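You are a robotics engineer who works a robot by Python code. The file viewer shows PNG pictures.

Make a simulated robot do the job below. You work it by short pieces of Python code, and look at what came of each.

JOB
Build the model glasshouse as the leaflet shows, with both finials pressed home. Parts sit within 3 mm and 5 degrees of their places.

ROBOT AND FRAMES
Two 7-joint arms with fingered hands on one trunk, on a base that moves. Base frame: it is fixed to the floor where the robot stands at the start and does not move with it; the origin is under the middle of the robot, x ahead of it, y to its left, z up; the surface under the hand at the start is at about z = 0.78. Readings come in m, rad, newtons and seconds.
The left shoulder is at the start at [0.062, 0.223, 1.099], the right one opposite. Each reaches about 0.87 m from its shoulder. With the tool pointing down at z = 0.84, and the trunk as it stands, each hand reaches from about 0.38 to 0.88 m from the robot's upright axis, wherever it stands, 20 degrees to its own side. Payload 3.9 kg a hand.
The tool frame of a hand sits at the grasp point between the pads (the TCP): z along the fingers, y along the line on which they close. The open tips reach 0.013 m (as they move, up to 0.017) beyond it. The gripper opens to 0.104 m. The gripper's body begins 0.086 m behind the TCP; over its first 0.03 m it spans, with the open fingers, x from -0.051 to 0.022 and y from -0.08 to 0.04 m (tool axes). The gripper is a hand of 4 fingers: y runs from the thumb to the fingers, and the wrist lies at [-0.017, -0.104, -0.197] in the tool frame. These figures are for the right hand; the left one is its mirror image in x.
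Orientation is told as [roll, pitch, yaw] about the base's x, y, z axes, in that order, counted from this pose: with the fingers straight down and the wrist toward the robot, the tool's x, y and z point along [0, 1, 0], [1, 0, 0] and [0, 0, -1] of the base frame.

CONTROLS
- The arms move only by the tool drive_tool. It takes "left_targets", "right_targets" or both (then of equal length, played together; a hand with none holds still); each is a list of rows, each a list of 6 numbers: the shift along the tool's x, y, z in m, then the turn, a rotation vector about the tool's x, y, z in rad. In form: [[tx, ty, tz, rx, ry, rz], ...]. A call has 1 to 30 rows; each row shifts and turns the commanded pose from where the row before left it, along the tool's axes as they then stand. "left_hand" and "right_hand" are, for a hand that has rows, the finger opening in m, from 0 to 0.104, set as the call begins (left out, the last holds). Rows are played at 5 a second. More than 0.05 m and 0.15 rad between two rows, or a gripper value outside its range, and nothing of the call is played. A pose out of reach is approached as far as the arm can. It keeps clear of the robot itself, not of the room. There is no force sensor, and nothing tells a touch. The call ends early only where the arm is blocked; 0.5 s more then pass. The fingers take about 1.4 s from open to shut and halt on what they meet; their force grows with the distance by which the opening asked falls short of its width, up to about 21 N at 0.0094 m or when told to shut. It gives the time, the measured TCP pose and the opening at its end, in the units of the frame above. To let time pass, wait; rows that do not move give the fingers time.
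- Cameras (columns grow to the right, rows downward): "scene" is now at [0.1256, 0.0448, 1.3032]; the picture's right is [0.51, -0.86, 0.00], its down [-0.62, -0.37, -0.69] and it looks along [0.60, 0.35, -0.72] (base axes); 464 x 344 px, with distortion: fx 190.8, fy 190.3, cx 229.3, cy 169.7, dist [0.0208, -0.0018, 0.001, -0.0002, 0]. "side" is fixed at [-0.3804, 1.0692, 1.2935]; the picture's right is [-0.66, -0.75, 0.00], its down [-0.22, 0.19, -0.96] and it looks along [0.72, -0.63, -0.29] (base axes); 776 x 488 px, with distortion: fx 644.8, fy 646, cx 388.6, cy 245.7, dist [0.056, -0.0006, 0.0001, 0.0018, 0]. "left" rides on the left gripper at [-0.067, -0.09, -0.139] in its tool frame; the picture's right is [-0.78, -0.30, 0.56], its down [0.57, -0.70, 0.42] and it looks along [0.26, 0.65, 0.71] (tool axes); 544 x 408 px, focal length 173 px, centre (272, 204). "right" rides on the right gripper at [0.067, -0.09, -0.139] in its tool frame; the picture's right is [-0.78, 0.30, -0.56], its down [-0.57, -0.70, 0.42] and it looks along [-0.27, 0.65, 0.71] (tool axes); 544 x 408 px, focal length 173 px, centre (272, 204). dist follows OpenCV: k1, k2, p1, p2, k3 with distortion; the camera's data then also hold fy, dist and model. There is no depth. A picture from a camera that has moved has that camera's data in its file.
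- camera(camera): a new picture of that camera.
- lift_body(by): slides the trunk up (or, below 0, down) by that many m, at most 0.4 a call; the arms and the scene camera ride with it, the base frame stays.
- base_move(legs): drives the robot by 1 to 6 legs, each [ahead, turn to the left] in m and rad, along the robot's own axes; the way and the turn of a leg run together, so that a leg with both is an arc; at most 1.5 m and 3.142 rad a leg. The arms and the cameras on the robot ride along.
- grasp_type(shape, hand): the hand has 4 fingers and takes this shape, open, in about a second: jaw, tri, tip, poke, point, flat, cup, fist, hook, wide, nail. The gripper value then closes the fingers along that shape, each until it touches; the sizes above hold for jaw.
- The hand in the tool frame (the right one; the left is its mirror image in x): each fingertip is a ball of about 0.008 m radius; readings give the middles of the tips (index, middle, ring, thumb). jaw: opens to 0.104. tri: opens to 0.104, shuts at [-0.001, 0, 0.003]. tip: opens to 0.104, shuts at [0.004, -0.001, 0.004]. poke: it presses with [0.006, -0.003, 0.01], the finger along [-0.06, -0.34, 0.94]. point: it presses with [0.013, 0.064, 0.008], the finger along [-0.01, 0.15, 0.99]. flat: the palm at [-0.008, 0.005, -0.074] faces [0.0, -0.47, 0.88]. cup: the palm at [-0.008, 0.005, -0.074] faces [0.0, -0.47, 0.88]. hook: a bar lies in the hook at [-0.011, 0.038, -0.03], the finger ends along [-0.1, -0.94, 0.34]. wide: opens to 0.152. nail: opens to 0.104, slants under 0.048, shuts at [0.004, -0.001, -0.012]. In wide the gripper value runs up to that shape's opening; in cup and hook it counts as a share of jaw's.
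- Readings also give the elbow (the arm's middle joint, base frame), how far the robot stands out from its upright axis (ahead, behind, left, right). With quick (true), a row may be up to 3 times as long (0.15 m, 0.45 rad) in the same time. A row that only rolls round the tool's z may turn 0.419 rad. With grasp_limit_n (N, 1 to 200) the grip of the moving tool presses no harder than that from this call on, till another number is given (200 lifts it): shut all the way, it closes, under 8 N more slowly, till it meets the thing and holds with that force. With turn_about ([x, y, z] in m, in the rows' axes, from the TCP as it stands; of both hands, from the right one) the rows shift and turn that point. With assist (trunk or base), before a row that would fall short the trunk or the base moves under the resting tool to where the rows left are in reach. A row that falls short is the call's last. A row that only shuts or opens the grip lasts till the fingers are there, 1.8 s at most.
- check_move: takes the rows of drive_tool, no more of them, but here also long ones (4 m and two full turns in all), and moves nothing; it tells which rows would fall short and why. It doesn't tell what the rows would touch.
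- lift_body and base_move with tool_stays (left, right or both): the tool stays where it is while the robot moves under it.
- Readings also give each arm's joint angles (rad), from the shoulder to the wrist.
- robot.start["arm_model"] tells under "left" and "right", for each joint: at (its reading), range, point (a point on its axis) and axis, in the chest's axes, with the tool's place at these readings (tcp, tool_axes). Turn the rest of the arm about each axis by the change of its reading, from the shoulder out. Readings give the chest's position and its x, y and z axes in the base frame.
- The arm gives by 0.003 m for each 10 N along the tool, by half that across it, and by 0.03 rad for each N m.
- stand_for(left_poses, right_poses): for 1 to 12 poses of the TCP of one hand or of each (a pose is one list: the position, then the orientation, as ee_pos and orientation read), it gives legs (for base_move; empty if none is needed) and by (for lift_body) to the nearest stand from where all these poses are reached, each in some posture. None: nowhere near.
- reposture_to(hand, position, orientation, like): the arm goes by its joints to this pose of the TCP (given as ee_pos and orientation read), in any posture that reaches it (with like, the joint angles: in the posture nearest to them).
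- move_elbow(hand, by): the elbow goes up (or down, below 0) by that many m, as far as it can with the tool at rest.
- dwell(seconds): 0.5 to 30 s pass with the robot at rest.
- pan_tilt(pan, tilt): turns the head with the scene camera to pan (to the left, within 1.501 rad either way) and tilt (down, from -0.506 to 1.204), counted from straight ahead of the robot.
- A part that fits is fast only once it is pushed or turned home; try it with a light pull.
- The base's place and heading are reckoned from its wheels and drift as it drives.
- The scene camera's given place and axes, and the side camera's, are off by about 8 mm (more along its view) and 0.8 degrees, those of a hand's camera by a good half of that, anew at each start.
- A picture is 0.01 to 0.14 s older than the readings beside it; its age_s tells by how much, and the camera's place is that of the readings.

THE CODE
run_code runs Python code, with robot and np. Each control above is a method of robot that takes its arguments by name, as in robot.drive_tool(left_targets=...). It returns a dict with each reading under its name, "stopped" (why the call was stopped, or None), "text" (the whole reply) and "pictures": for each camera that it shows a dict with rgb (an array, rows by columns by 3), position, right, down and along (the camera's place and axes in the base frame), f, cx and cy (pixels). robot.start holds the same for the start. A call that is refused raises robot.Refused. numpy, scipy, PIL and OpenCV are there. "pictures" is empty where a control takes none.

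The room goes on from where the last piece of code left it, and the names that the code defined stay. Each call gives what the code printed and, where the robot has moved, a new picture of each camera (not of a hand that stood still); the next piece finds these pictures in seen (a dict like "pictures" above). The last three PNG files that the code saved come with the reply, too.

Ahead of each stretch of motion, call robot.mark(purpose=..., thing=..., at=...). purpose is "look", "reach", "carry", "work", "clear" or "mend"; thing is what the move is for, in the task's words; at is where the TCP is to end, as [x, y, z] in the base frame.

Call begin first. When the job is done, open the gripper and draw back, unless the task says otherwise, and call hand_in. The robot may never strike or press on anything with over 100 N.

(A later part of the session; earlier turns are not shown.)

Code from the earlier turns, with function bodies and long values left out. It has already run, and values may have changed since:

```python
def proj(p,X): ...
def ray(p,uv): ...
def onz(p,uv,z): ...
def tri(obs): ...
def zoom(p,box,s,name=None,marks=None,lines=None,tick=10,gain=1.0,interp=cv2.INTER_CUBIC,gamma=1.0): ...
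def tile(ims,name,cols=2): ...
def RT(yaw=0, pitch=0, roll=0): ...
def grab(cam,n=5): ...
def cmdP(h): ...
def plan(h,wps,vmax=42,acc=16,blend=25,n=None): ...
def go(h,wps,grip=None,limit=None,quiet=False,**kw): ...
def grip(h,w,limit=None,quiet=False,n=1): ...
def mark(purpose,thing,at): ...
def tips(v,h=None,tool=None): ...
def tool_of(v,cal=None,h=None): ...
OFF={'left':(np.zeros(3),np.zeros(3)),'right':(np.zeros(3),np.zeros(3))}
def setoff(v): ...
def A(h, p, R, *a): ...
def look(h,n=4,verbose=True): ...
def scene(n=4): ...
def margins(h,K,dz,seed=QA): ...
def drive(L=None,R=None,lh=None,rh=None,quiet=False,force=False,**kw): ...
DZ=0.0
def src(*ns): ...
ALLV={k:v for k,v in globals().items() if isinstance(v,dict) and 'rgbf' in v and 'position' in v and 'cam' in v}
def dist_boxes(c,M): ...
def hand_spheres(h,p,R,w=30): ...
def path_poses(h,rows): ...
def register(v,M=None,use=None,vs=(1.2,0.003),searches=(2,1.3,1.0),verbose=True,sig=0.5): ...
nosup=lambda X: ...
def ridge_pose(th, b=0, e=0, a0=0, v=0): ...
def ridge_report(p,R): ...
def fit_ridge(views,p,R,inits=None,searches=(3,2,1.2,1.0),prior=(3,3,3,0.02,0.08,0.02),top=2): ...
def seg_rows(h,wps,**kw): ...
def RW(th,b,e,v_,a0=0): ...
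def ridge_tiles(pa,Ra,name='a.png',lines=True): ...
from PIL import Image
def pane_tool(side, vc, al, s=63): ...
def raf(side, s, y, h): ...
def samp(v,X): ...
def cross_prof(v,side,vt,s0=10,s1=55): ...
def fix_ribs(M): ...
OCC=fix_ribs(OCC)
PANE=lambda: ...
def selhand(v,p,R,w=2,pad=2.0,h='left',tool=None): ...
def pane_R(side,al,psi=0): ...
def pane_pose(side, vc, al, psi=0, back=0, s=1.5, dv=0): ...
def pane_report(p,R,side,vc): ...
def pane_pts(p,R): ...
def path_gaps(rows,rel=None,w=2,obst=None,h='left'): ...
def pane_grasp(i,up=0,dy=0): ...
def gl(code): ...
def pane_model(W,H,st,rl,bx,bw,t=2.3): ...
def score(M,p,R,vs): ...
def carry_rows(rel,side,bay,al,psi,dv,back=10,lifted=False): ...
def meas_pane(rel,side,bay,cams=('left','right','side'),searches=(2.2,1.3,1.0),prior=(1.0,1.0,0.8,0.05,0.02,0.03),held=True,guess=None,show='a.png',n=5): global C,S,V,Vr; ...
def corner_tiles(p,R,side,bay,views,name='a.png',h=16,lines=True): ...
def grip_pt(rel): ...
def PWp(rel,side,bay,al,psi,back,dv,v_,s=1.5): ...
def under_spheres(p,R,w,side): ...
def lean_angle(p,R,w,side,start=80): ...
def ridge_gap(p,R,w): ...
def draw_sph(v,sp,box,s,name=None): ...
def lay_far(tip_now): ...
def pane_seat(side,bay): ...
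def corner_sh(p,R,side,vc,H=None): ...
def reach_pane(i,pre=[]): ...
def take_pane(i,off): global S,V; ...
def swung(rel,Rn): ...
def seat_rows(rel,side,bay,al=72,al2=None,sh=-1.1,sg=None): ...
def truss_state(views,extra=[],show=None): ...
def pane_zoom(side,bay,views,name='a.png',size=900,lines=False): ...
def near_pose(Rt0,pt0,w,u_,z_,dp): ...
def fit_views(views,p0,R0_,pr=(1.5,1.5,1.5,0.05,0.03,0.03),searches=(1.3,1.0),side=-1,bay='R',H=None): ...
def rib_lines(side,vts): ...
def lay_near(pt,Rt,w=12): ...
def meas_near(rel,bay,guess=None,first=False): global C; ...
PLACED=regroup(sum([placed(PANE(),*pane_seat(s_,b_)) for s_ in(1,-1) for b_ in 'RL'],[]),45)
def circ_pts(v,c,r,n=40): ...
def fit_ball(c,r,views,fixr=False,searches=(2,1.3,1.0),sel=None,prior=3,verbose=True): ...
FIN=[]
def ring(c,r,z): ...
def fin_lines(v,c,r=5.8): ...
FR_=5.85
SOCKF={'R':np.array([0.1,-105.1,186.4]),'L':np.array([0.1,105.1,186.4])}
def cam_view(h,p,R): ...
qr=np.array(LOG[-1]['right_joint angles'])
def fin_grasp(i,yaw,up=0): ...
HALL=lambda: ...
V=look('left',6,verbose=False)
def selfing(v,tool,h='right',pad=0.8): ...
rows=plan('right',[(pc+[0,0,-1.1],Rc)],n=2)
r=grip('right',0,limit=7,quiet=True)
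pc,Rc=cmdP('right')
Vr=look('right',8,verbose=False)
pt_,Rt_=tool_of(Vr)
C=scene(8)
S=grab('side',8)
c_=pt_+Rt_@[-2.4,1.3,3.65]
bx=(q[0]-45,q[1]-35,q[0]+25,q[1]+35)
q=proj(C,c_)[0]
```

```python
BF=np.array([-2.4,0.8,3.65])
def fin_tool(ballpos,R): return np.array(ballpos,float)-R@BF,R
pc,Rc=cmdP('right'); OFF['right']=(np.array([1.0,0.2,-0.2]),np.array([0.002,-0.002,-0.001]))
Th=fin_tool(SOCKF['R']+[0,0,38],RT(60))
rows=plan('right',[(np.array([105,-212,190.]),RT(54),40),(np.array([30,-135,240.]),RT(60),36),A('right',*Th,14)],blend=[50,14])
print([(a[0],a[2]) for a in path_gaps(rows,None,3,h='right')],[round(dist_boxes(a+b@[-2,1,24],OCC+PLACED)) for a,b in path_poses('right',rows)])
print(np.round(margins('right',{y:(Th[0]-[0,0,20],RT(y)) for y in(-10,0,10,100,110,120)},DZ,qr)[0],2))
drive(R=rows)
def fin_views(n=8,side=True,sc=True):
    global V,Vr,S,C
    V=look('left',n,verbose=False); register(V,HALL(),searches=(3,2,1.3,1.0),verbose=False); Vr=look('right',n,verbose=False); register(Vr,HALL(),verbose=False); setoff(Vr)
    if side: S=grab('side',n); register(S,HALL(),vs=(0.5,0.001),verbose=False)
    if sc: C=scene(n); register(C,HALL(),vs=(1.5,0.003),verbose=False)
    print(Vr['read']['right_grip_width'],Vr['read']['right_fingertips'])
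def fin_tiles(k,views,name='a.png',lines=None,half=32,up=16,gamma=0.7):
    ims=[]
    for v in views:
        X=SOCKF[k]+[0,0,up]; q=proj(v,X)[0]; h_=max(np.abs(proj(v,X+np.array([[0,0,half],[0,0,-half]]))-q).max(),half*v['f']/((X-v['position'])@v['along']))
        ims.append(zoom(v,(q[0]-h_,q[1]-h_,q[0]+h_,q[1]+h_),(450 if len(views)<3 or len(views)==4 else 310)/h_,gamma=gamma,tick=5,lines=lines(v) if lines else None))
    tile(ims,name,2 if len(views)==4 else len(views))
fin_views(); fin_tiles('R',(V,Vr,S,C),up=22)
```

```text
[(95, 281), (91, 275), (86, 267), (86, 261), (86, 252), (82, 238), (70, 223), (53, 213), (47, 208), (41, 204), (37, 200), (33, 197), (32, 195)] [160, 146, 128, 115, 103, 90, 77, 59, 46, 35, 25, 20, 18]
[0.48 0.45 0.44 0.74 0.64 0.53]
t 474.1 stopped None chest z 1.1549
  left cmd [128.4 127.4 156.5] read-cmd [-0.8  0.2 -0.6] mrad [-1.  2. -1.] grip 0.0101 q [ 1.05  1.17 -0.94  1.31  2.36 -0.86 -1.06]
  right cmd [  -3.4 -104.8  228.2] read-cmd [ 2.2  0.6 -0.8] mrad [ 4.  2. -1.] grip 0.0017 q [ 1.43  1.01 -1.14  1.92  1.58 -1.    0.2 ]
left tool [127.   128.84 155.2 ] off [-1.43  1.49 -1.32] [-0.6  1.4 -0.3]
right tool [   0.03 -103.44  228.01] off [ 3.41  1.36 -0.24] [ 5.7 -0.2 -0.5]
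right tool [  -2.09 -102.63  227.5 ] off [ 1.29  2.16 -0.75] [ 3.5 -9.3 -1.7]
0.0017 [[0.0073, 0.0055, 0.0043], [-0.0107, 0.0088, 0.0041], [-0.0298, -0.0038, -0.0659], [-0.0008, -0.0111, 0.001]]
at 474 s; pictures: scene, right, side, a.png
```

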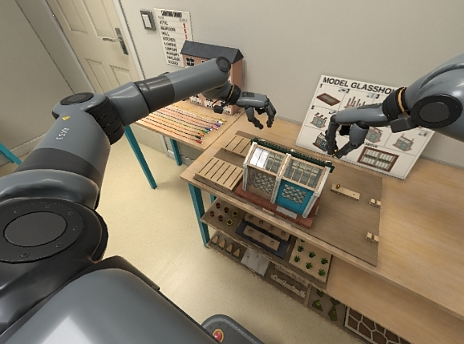

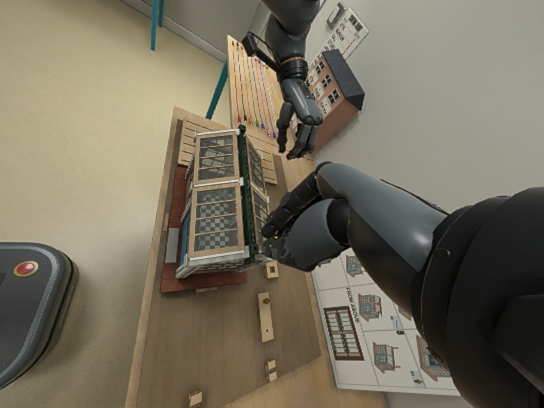

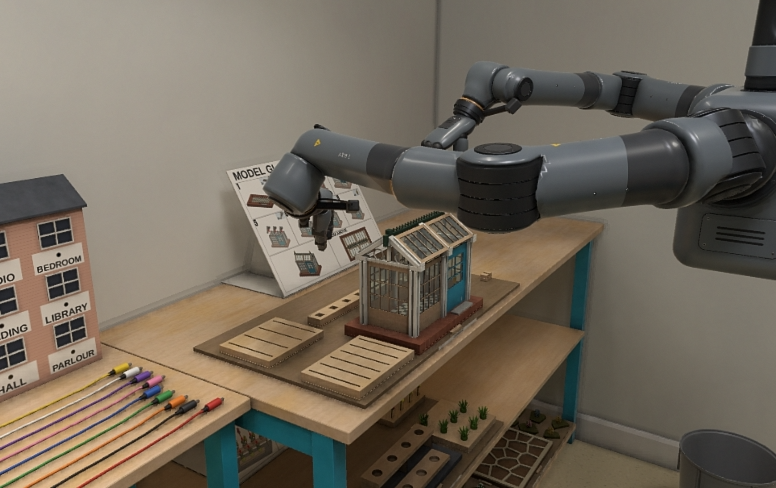

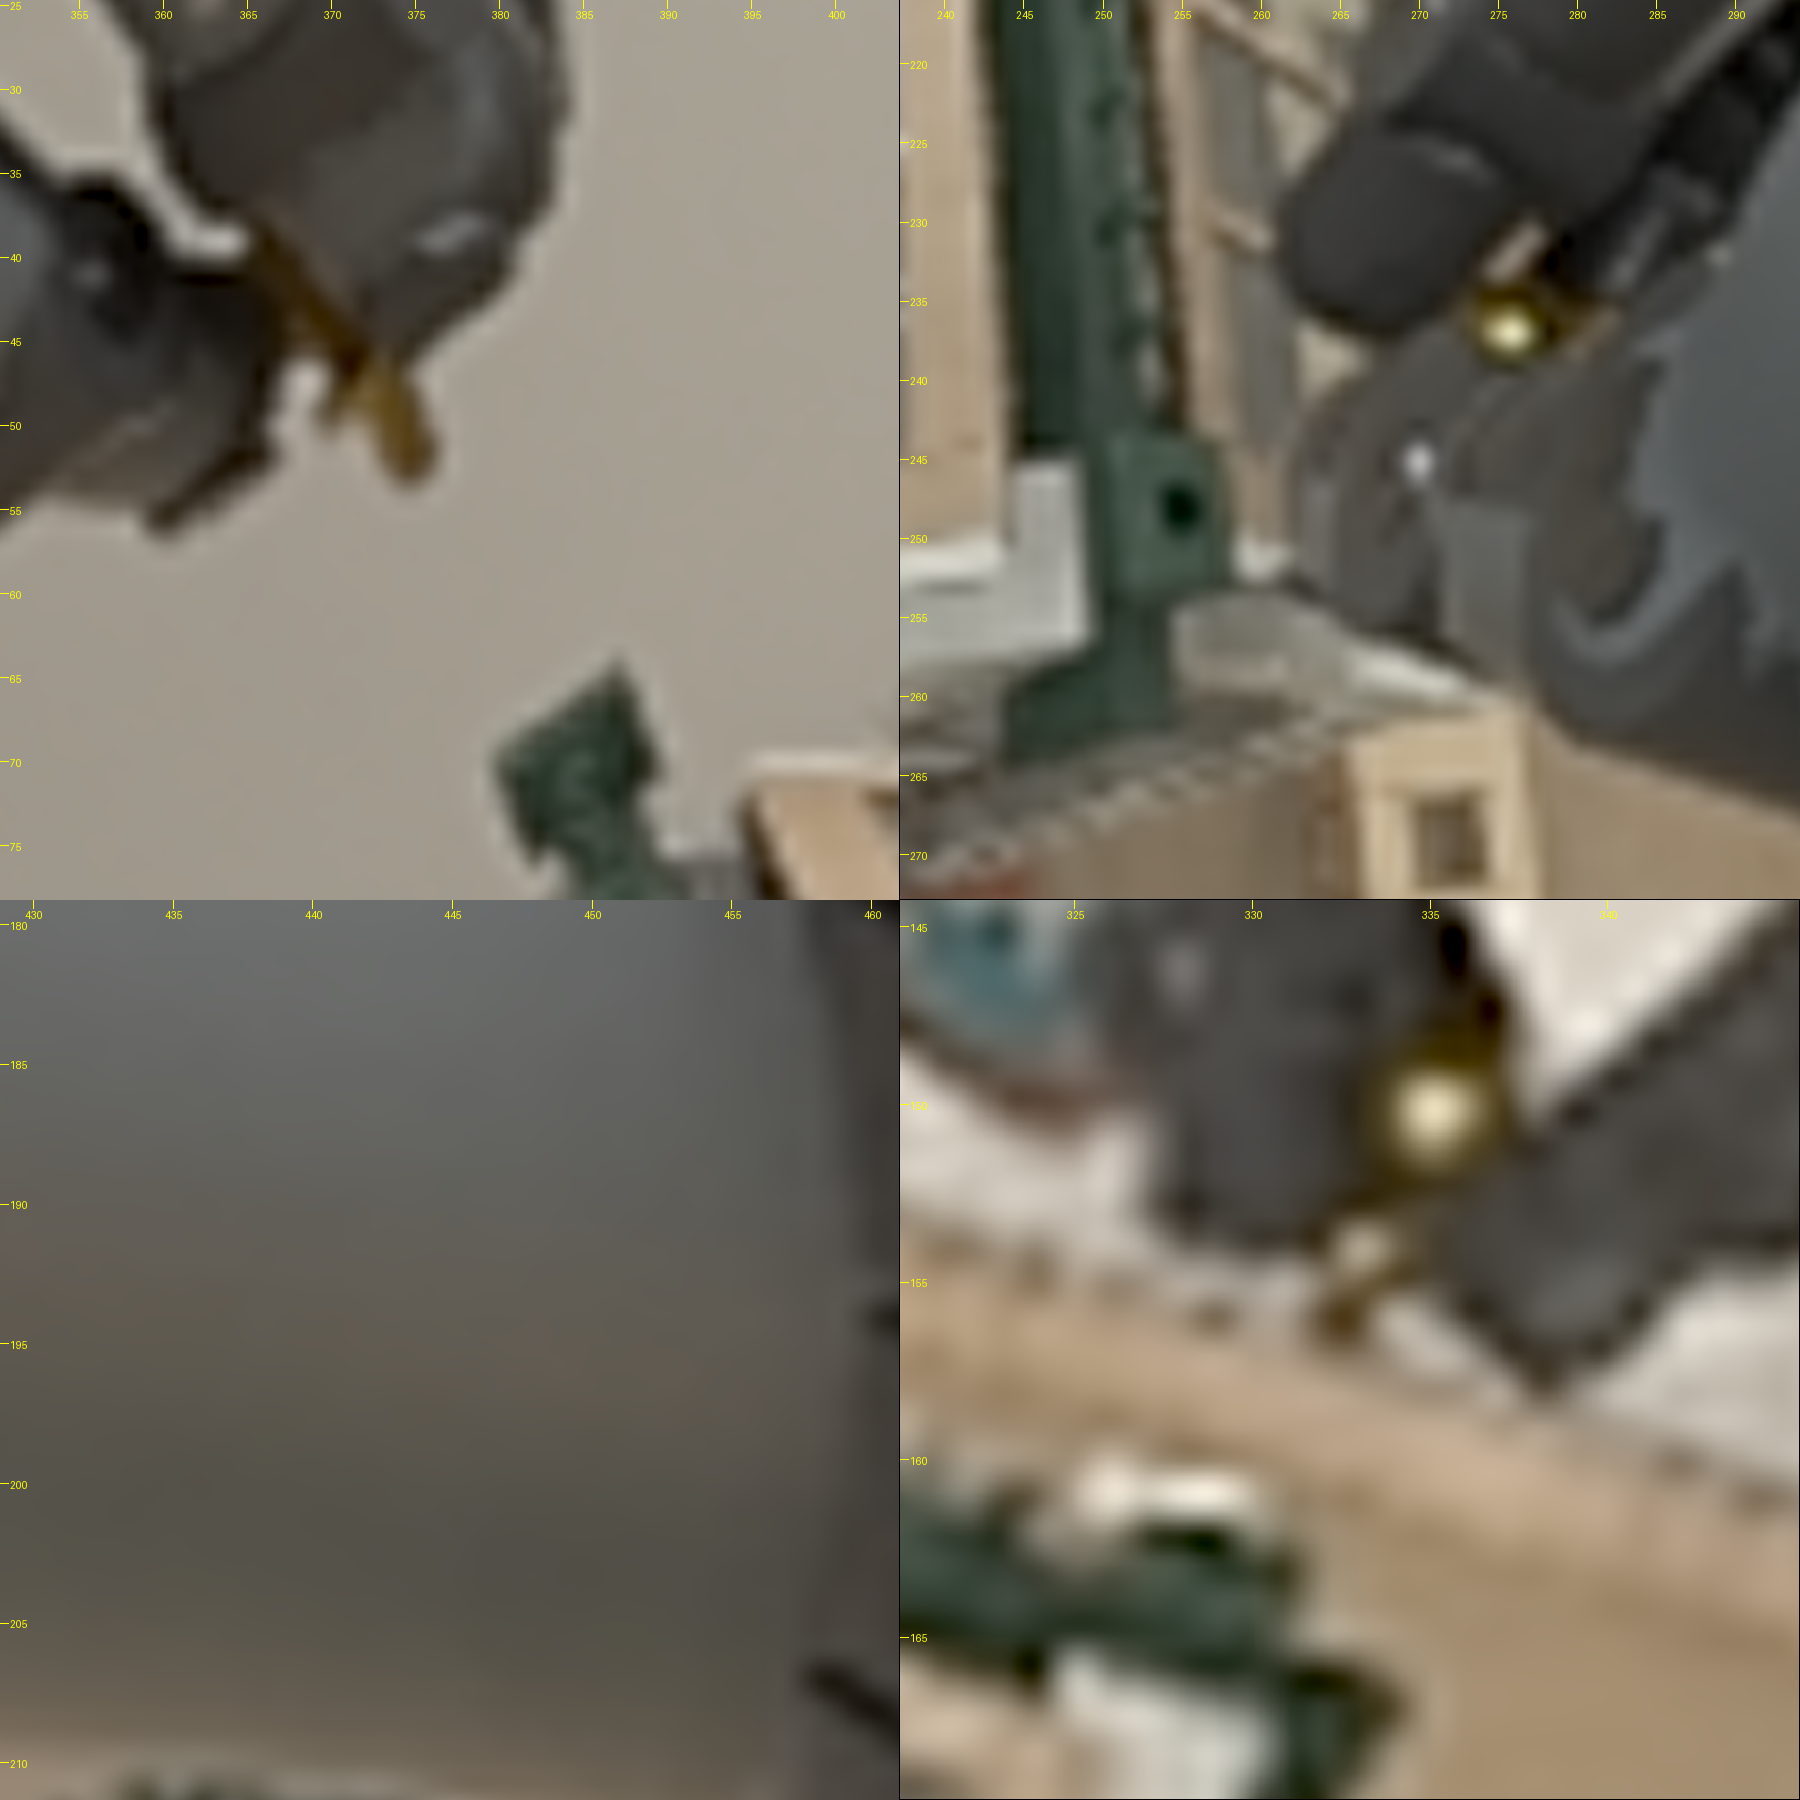

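```python
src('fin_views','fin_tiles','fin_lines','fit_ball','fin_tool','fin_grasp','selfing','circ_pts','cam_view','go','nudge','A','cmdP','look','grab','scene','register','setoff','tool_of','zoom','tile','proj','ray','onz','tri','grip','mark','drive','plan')
print(OFF, cmdP('right'), cmdP('left'))
```

```text
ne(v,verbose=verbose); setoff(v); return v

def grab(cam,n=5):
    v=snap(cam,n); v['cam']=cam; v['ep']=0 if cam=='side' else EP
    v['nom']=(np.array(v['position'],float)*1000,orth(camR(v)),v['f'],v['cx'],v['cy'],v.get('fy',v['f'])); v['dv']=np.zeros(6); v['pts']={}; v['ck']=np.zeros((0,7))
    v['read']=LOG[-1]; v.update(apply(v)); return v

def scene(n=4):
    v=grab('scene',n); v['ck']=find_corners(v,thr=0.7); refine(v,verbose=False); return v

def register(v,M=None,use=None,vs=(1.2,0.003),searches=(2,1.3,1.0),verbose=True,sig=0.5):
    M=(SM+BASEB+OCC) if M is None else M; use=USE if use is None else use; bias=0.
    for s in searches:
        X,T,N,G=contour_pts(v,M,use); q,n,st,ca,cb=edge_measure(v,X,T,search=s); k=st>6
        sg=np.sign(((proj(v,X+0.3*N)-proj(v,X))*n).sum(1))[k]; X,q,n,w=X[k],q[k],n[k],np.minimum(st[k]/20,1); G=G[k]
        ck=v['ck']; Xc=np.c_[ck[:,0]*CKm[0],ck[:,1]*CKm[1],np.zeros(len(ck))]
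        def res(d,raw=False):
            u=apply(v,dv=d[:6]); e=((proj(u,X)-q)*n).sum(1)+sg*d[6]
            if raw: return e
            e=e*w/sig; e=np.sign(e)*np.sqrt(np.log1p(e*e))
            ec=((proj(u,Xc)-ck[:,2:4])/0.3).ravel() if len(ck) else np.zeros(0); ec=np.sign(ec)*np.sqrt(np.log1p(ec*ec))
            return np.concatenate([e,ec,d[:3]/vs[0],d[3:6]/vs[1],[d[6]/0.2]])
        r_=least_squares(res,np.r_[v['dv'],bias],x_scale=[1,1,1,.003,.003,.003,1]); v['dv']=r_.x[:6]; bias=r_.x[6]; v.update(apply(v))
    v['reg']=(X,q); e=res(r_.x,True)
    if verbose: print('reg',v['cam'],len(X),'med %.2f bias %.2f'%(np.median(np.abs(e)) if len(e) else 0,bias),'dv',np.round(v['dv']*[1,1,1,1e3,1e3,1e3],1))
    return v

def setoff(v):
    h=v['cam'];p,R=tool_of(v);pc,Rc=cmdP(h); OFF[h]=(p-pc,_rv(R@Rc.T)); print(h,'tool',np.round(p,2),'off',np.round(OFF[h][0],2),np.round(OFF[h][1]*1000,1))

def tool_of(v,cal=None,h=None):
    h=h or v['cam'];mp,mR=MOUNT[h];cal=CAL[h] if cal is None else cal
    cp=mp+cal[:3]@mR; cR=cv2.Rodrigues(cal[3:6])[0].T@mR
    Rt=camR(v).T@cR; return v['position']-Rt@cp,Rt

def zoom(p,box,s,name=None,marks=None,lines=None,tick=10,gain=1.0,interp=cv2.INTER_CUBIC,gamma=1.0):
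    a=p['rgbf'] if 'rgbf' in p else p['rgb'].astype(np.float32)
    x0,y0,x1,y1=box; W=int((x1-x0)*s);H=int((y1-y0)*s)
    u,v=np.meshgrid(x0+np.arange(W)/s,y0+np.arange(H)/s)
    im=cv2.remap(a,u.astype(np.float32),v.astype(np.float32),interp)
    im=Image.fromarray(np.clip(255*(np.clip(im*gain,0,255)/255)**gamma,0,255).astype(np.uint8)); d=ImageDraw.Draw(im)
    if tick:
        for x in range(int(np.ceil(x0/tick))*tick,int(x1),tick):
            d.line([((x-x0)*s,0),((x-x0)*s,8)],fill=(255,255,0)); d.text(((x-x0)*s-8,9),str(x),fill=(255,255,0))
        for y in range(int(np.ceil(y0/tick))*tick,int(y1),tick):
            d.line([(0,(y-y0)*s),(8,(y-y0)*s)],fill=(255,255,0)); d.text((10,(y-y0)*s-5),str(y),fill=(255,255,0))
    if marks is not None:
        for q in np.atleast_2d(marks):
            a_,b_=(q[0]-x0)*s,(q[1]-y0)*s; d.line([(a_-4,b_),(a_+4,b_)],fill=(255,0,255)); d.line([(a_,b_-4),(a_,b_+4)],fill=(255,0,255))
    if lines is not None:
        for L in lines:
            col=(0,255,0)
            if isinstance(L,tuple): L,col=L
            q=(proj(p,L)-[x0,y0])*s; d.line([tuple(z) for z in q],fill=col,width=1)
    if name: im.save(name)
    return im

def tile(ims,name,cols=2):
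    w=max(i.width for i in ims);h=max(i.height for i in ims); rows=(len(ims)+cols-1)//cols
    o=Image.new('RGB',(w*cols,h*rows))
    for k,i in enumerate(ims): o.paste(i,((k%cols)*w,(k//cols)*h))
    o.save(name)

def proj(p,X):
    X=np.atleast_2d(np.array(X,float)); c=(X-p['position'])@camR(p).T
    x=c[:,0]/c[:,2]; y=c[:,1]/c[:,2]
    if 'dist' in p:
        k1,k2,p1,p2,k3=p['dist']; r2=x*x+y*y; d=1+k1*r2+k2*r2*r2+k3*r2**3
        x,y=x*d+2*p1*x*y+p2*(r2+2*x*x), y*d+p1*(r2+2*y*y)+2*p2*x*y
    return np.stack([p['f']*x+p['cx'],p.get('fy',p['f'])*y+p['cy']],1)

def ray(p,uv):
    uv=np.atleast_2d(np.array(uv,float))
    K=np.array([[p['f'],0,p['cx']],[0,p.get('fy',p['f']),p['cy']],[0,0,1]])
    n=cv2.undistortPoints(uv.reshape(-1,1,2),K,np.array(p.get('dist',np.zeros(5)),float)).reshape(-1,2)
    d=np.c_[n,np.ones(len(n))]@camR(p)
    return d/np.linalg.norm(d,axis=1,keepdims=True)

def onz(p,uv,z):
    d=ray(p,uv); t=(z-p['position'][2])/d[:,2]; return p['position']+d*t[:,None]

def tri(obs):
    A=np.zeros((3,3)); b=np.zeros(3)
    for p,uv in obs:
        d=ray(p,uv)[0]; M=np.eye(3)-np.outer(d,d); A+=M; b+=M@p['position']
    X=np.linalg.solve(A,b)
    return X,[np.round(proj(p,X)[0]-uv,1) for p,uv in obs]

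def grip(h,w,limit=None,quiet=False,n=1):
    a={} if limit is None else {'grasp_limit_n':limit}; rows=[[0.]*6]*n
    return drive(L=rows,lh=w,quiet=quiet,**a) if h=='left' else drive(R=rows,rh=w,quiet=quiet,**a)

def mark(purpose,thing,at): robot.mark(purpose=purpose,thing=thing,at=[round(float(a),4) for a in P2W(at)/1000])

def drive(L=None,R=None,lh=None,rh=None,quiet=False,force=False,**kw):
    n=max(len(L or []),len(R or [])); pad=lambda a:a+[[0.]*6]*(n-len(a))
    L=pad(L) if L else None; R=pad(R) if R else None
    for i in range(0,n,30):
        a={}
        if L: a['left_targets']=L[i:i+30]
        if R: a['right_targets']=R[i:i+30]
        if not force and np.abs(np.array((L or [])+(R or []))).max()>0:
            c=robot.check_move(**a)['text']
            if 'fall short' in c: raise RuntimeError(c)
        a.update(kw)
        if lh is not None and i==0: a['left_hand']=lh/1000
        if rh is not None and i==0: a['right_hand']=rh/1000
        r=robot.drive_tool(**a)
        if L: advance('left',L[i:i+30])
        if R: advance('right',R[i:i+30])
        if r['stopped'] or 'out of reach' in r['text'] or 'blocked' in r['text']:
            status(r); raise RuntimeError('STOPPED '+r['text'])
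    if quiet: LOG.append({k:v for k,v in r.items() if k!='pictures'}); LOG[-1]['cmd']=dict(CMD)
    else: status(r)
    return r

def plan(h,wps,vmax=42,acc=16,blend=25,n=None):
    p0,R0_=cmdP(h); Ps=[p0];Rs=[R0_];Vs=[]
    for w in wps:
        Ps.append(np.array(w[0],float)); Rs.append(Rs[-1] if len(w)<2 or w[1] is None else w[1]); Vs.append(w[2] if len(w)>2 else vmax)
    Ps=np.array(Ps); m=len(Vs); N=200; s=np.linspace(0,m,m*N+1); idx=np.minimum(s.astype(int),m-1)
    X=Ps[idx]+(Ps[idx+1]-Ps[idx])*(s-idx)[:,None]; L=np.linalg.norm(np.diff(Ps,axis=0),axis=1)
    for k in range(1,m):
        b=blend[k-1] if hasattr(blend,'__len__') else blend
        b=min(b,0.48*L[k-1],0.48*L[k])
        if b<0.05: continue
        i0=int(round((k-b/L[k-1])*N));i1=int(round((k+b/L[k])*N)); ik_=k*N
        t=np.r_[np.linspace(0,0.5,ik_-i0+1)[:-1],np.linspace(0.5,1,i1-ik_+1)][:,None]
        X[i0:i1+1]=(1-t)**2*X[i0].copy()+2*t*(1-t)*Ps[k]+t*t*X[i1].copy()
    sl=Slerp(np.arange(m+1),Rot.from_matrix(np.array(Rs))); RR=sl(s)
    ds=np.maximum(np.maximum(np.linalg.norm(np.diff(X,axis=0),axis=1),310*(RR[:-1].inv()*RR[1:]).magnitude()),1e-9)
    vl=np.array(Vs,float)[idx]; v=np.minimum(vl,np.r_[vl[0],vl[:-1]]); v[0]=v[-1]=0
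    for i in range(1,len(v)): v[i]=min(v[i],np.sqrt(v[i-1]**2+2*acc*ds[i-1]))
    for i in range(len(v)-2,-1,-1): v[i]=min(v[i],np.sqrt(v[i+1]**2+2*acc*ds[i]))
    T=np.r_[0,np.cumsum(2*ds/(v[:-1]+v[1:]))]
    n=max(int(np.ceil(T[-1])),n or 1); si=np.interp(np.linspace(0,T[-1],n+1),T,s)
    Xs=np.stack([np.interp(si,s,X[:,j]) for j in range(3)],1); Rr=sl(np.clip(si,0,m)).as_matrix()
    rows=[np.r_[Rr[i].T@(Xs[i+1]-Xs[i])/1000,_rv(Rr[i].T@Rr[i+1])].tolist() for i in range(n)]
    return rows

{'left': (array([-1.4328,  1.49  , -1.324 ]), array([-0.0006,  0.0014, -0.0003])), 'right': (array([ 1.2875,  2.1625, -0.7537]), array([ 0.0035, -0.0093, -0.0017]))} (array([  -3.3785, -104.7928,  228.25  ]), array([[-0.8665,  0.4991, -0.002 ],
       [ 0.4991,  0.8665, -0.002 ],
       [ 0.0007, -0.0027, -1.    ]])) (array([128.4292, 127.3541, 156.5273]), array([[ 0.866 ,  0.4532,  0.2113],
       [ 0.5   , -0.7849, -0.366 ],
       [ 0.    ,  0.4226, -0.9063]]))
at 474 s; pictures: none, as the robot has not moved
```

```python
ims=[zoom(V,(355,25,405,80),12,tick=5),zoom(S,(318,138,352,175.4),17.6,tick=5)]
tile(ims,'a.png')
zoom(Vr,(200,170,320,290),8,'b.png')
Image.fromarray(np.clip(V['rgbf'],0,255).astype(np.uint8)).resize((1088,816),Image.BICUBIC).save('c.png')
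```

```text
at 474 s; pictures: a.png, b.png, c.png
```

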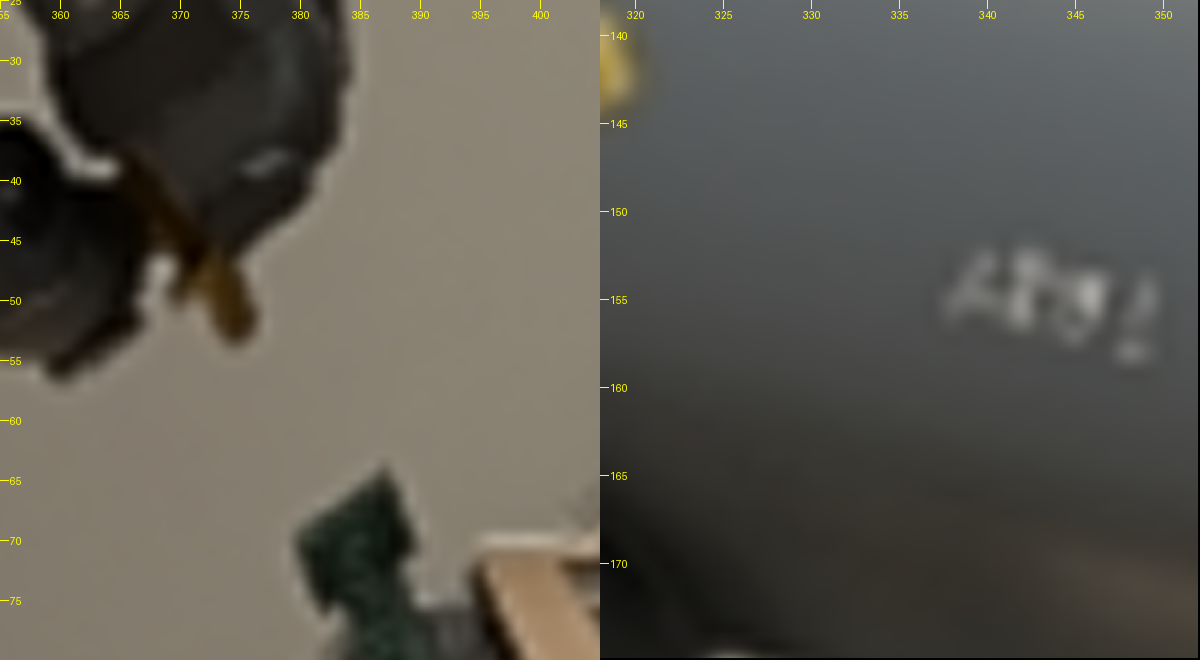

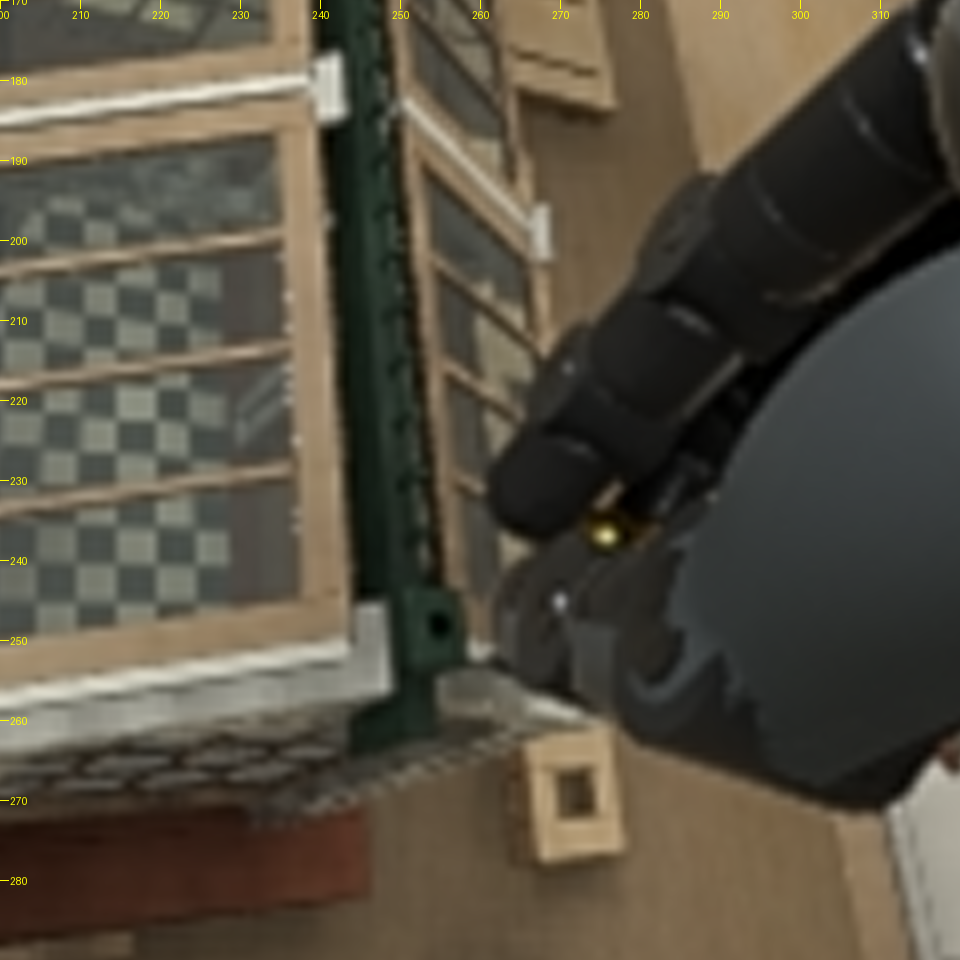

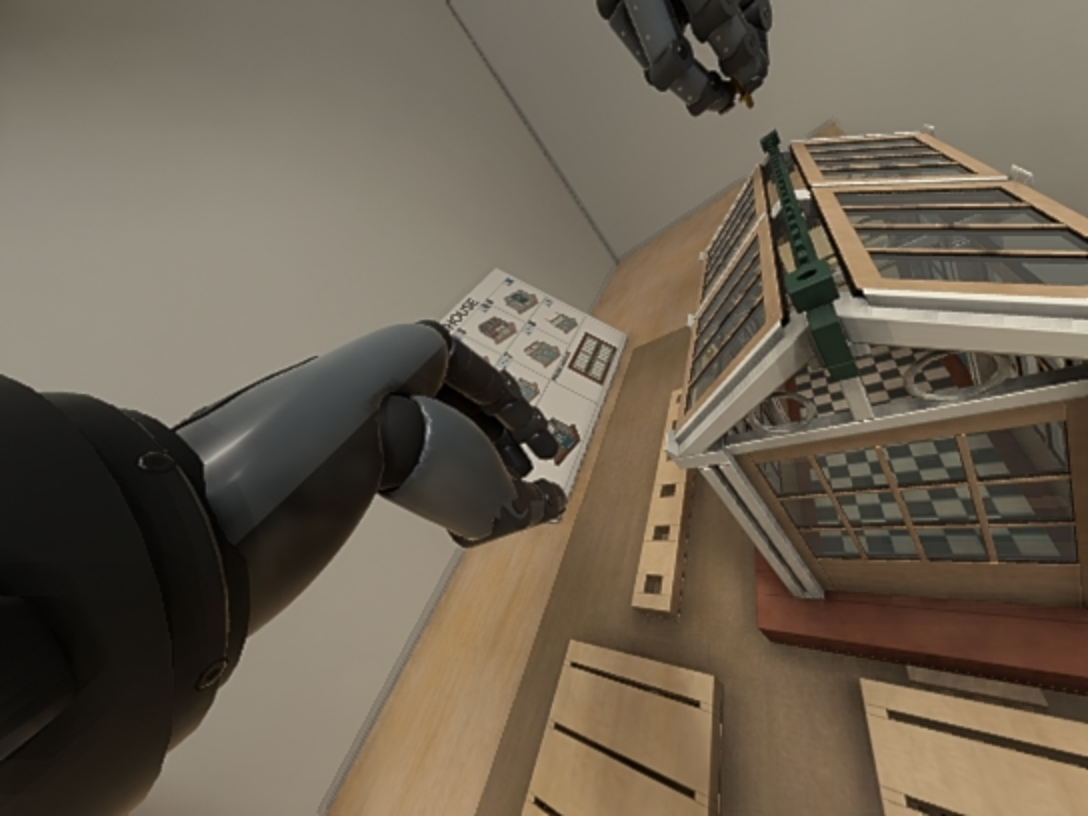

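```python
def onv(p,uv,v_):
    d=ray(p,uv); t=(v_-p['position'][1])/d[:,1]; return p['position']+d*t[:,None]
print('V pos',V['position'],'C pos',C['position'],'Vr pos',Vr['position'])
print('left: tip',onv(V,[(374.7,53.6)],-105.1),'collar',onv(V,[(372,47.5)],-105.1),'sock',onv(V,[(379.7,69.3),(387,64),(383.4,66.8)],-105.1))
print('proj sock',proj(V,SOCKF['R']),proj(C,SOCKF['R']),proj(Vr,SOCKF['R']))
print('right hole',onz(Vr,[(254.8,248)],186.4))
print(tri([(V,(374.7,53.6)),(C,(332.3,156.5))]))
print(tri([(V,(372,47.5)),(C,(333.1,154))]))
ims=[zoom(C,(320,138,350,175),20,tick=5,gamma=0.7),zoom(C,(320,138,350,175),20,tick=5,gamma=0.7,lines=[ring(SOCKF['R'],2.3,186.4)])]
tile(ims,'a.png')
Image.fromarray(np.clip(C['rgbf'],0,255).astype(np.uint8)).resize((928,688),Image.BICUBIC).save('b.png')
Image.fromarray(np.clip(S['rgbf'],0,255).astype(np.uint8)).resize((1164,732),Image.BICUBIC).save('c.png')
print(Vr['read'])
```

```text
V pos [ -4.4182 217.9235 244.7187] C pos [-436.1379  -64.511   540.2562] Vr pos [-109.6701 -148.4007  369.9859]
left: tip [[   2.9679 -105.1     208.08  ]] collar [[   3.2202 -105.1     216.0146]] sock [[   4.1192 -105.1     188.1597]
 [  -4.5292 -105.1     188.3245]
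 [  -0.2527 -105.1     188.0466]]
proj sock [[383.5729  68.2232]] [[329.4606 163.1152]] [[255.9208 249.1038]]
right hole [[  -1.3164 -103.7626  186.4   ]]
(array([   2.6641, -104.0107,  207.8266]), [array([0.4, 0.1]), array([ 0.1, -0.2])])
(array([   2.8607, -102.9848,  215.7775]), [array([0.4, 0.1]), array([ 0.1, -0.2])])
{'stopped': None, 'text': "clock: 474.1\nleft_ee_pos: [0.5516, 0.4146, 0.9679]\nleft_orientation: [-0.002, -0.436, -0.758]\nleft_grip_width: 0.0101\nleft_shape: tri\nleft_fingertips: [[-0.008, 0.0139, 0.0035], [0.0113, 0.0136, 0.0043], [0.0303, -0.0071, -0.0531], [0.0006, -0.0137, 0.0032]]\nleft_joint angles: [1.052, 1.173, -0.941, 1.309, 2.361, -0.855, -1.056]\nleft_elbow: [0.0908, 0.4961, 1.1419]\nright_ee_pos: [0.4943, 0.1558, 1.0394]\nright_orientation: [0.005, 0.0, 1.337]\nright_grip_width: 0.0017\nright_shape: tri\nright_fingertips: [[0.0073, 0.0055, 0.0043], [-0.0107, 0.0088, 0.0041], [-0.0298, -0.0038, -0.0659], [-0.0008, -0.0111, 0.001]]\nright_joint angles: [1.429, 1.007, -1.143, 1.923, 1.576, -1.005, 0.199]\nright_elbow: [0.3747, -0.2821, 1.2017]\nright joints allow a turn about the tool's z of: [3.142, -1.92]\ntrunk travel left (down, up): [-0.61, 0.33]\nrobot x, y, heading: [-0.0498, -0.0057, 0.288]\nstands out: [0.741, 0.242, 0.509, 0.447]\nchest position: [-0.0482, -0.0077, 1.1549]\nchest axes: [[0.959, 0.2834, -0.0001], [-0.2834, 0.959, -0.0001], [0.0001, 0.0001, 1.0]]\nhead pan, tilt: [0.534, 0.805]", 'clock': 474.1, 'left_ee_pos': [0.5516, 0.4146, 0.9679], 'left_orientation': [-0.002, -0.436, -0.758], 'left_grip_width': 0.0101, 'left_shape': 'tri', 'left_fingertips': [[-0.008, 0.0139, 0.0035], [0.0113, 0.0136, 0.0043], [0.0303, -0.0071, -0.0531], [0.0006, -0.0137, 0.0032]], 'left_joint angles': [1.052, 1.173, -0.941, 1.309, 2.361, -0.855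, -1.056], 'left_elbow': [0.0908, 0.4961, 1.1419], 'right_ee_pos': [0.4943, 0.1558, 1.0394], 'right_orientation': [0.005, 0.0, 1.337], 'right_grip_width': 0.0017, 'right_shape': 'tri', 'right_fingertips': [[0.0073, 0.0055, 0.0043], [-0.0107, 0.0088, 0.0041], [-0.0298, -0.0038, -0.0659], [-0.0008, -0.0111, 0.001]], 'right_joint angles': [1.429, 1.007, -1.143, 1.923, 1.576, -1.005, 0.199], 'right_elbow': [0.3747, -0.2821, 1.2017], "right joints allow a turn about the tool's z of": [3.142, -1.92], 'trunk travel left (down, up)': [-0.61, 0.33], 'robot x, y, heading': [-0.0498, -0.0057, 0.288], 'stands out': [0.741, 0.242, 0.509, 0.447], 'chest position': [-0.0482, -0.0077, 1.1549], 'chest axes': [[0.959, 0.2834, -0.0001], [-0.2834, 0.959, -0.0001], [0.0001, 0.0001, 1.0]], 'head pan, tilt': [0.534, 0.805], 'cmd': {'left': (array([552.3922, 414.6646, 968.4528]), array([[ 0.6873,  0.6583,  0.307 ],
       [ 0.7264, -0.6229, -0.2905],
       [ 0.    ,  0.4226, -0.9063]])), 'right': (array([ 492.3278,  154.5536, 1040.1756]), array([[-0.9729,  0.231 , -0.0013],
       [ 0.231 ,  0.9729, -0.0025],
       [ 0.0007, -0.0027, -1.    ]]))}}
at 474 s; pictures: a.png, b.png, c.png
```

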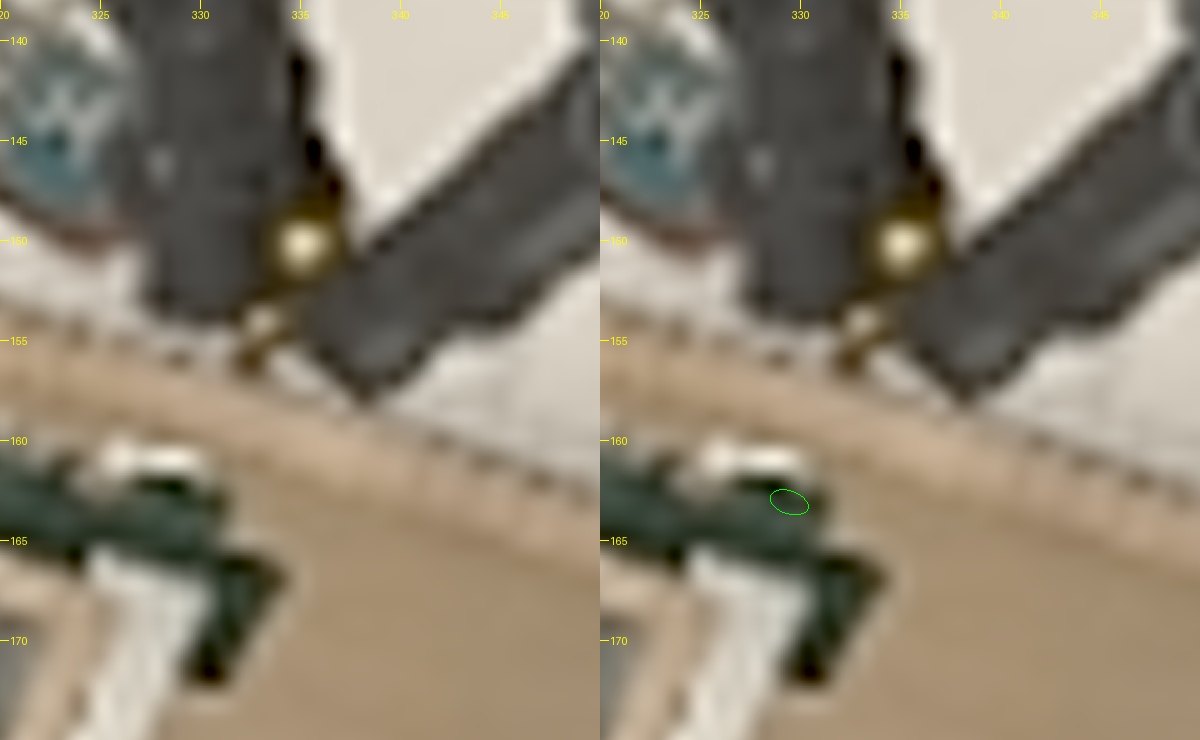

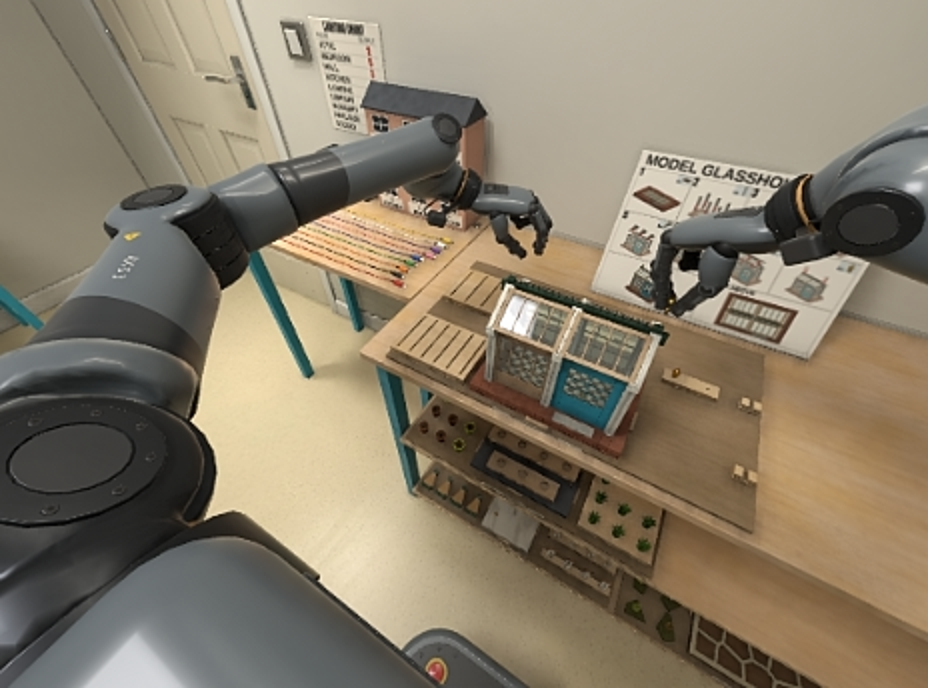

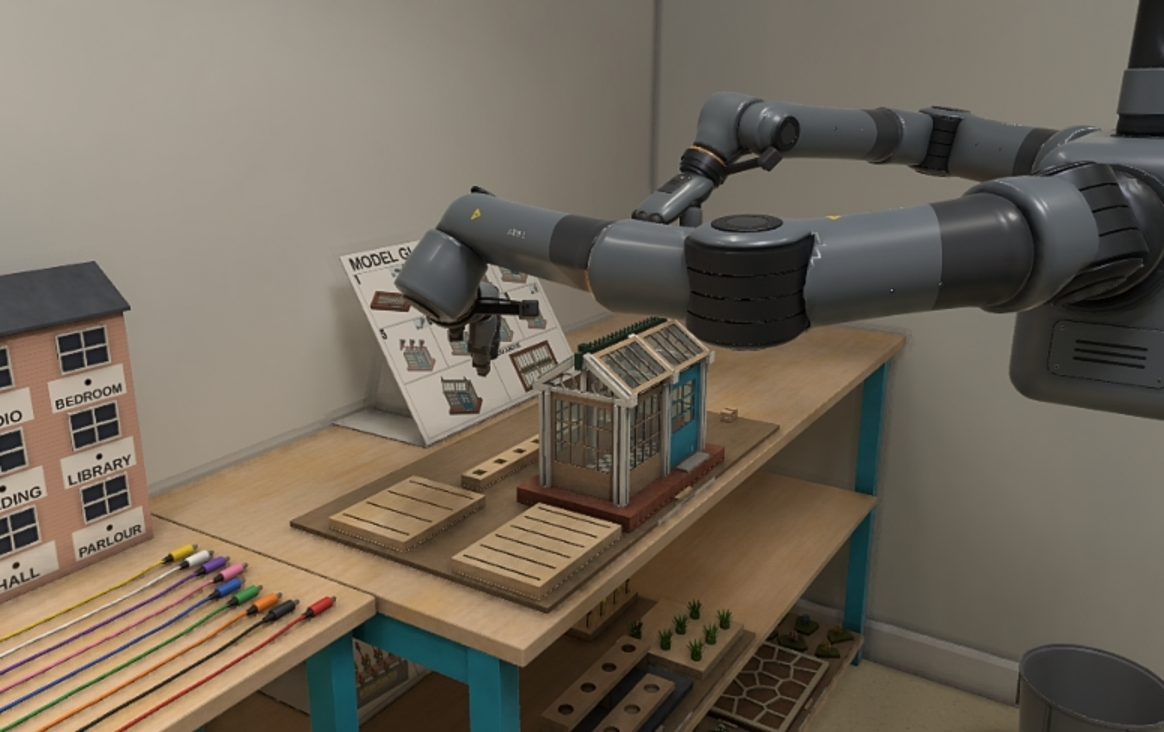

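```python
ims=[zoom(Vr,(264,222,294,252),20,tick=5,gamma=0.55),zoom(Vr,(240,235,270,265),20,tick=5,gamma=0.55)]
tile(ims,'a.png')
def blob(v,q,r=2.5,sgn=1,thr=0.5):
    g=v['rgbf'].mean(2)*sgn; q=np.array(q,float)
    for it in range(3):
        x0,y0=int(round(q[0])),int(round(q[1])); k=int(np.ceil(r))+1
        yy,xx=np.mgrid[y0-k:y0+k+1,x0-k:x0+k+1]; w=g[yy,xx].copy(); m=np.hypot(xx-q[0],yy-q[1])<=r
        ring_=(np.hypot(xx-q[0],yy-q[1])>r-0.7)&(np.hypot(xx-q[0],yy-q[1])<=r+0.7); b=np.median(w[ring_]); pk=w[m].max()
        w=np.clip(w-(b+thr*(pk-b)*0.5),0,None)*m; q=np.array([(w*xx).sum(),(w*yy).sum()])/w.sum()
    return q
print(blob(Vr,(254.8,248),3,-1),blob(Vr,(275.6,237),2.5),blob(C,(335,150),2))
q0=proj(C,FIN[0])[0]; print('fin0',q0,blob(C,q0,2))
zoom(C,(q0[0]-15,q0[1]-15,q0[0]+15,q0[1]+15),20,'b.png',tick=5,lines=fin_lines(C,FIN[0]))
print(ALLV.keys())
```

```text
[254.925  248.0824] [275.7248 236.9107] [335.2025 150.2045]
fin0 [337.7523 185.977 ] [337.9777 184.8565]
dict_keys(['v', 'VR2', 'sd', 'sc', 'VR3', 'VG', 'VH', 'SH', 'CH', 'VR4', 'VL2', 'SD1', 'SC1', 'VG2', 'LG2', 'SG2', 'VG3', 'LG3', 'SG3', 'VR5', 'LG4', 'VR6', 'VG4', 'LG5', 'CG', 'SG', 'VG5', 'LG6', 'CG2', 'SG5', 'LH', 'V', 'Lv', 'Sv', 'Sv2', 'Lv3', 'Sv3', 'S', 'V2', 'VP4', 'VFR', 'VS', 'VLhigh', 'VLp1', 'VLp2', 'O', 'VFL', 'VLp3', 'VFM', 'VFM2', 'VW1', 'VWG', 'Vr', 'C', 'VW0', 'vw', 'VDOOR', 'VR7', 'SD7', 'SC7', 'SD8', 'SC8', 'VR8', 'VT0', 'VR9', 'SD9', 'SC9', 'VT1', 'VT2', 'VT3', 'VR11', 'SD11', 'SC11', 'VT4', 'VR12', 'SD12', 'SC12', 'VT5', 'VT6', 'VT7', 'SD13', 'SC13', 'VT8', 'VO1', 'VRp1', 'SD14', 'VR14', 'VO2', 'SD15', 'VR15', 'VR16', 'SC16', 'SD16', 'VR17', 'VO3', 'SD17', 'SC17', 'VR18', 'VR19', 'VO4', 'VG1', 'SG1', 'CG1', 'VG6', 'VW', 'SG6', 'CG6', 'VP0', 'VP1', 'VP2', 'SP2', 'VP3', 'VR20',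 'SP3', 'VR21', 'VP5', 'VR22', 'VP6', 'VR23', 'VP7', 'VR24', 'SP7', 'VP8', 'VR25', 'SP8', 'CP8', 'VR26', 'VO5', 'VR27'])
at 474 s; pictures: a.png, b.png
```

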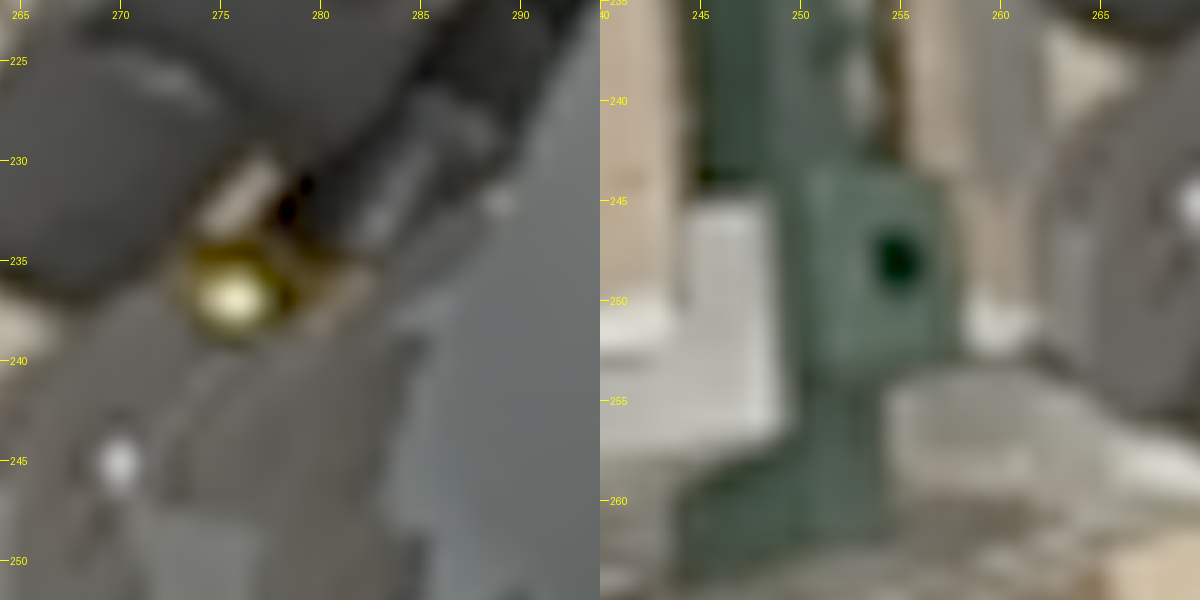

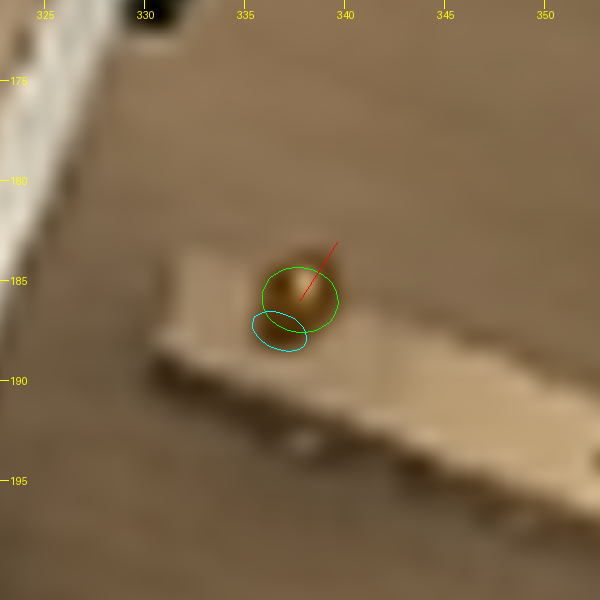

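```python
def fin_model(v,c,ax=(0,0,1),col=(0,255,0)):
    ax=np.array(ax,float); ax/=np.linalg.norm(ax); e1=np.cross([0,1,0],ax); e1/=np.linalg.norm(e1); e2=np.cross(ax,e1); t=np.linspace(0,2*np.pi,25)
    rg=lambda r,z: c+z*ax+r*(np.cos(t)[:,None]*e1+np.sin(t)[:,None]*e2)
    X=circ_pts(v,c,FR_)[0]
    return [(np.r_[X,X[:1]],col),(np.array([c+z*ax for z in (-16.5,15)]),(255,0,0)),(rg(4.6,-10.3),(0,255,255)),(rg(1.6,-15.5),(255,0,255))]
p_,R_=tool_of(Vr); cb=p_+R_@BF; print('ball by right reg',cb,'hole',onz(Vr,[(254.93,248.08)],186.4))
ims=[zoom(Vr,(261,222,291,252),20,tick=5,gamma=0.55,lines=fin_model(Vr,cb))]
cb2=np.array([2.9,-104,224.5])
ims.append(zoom(V,(357,28,387,58),20,tick=5,gamma=0.55,lines=fin_model(V,cb2)))
ims.append(zoom(C,(323,142,343,162),30,tick=5,gamma=0.7,lines=fin_model(C,cb2)))
bx=lambda c,z:np.array([[c[0]+a*4.65,c[1]+b*5.75,z] for a,b in ((1,1),(1,-1),(-1,-1),(-1,1),(1,1))])
ims.append(zoom(V,(370,55,400,85),20,tick=5,gamma=0.55,lines=[bx(SOCKF['R'],186.4)]))
tile(ims,'a.png')
```

```text
ball by right reg [   0.4137 -103.1339  223.8637] hole [[  -1.1459 -103.8595  186.4   ]]
at 474 s; pictures: a.png
```

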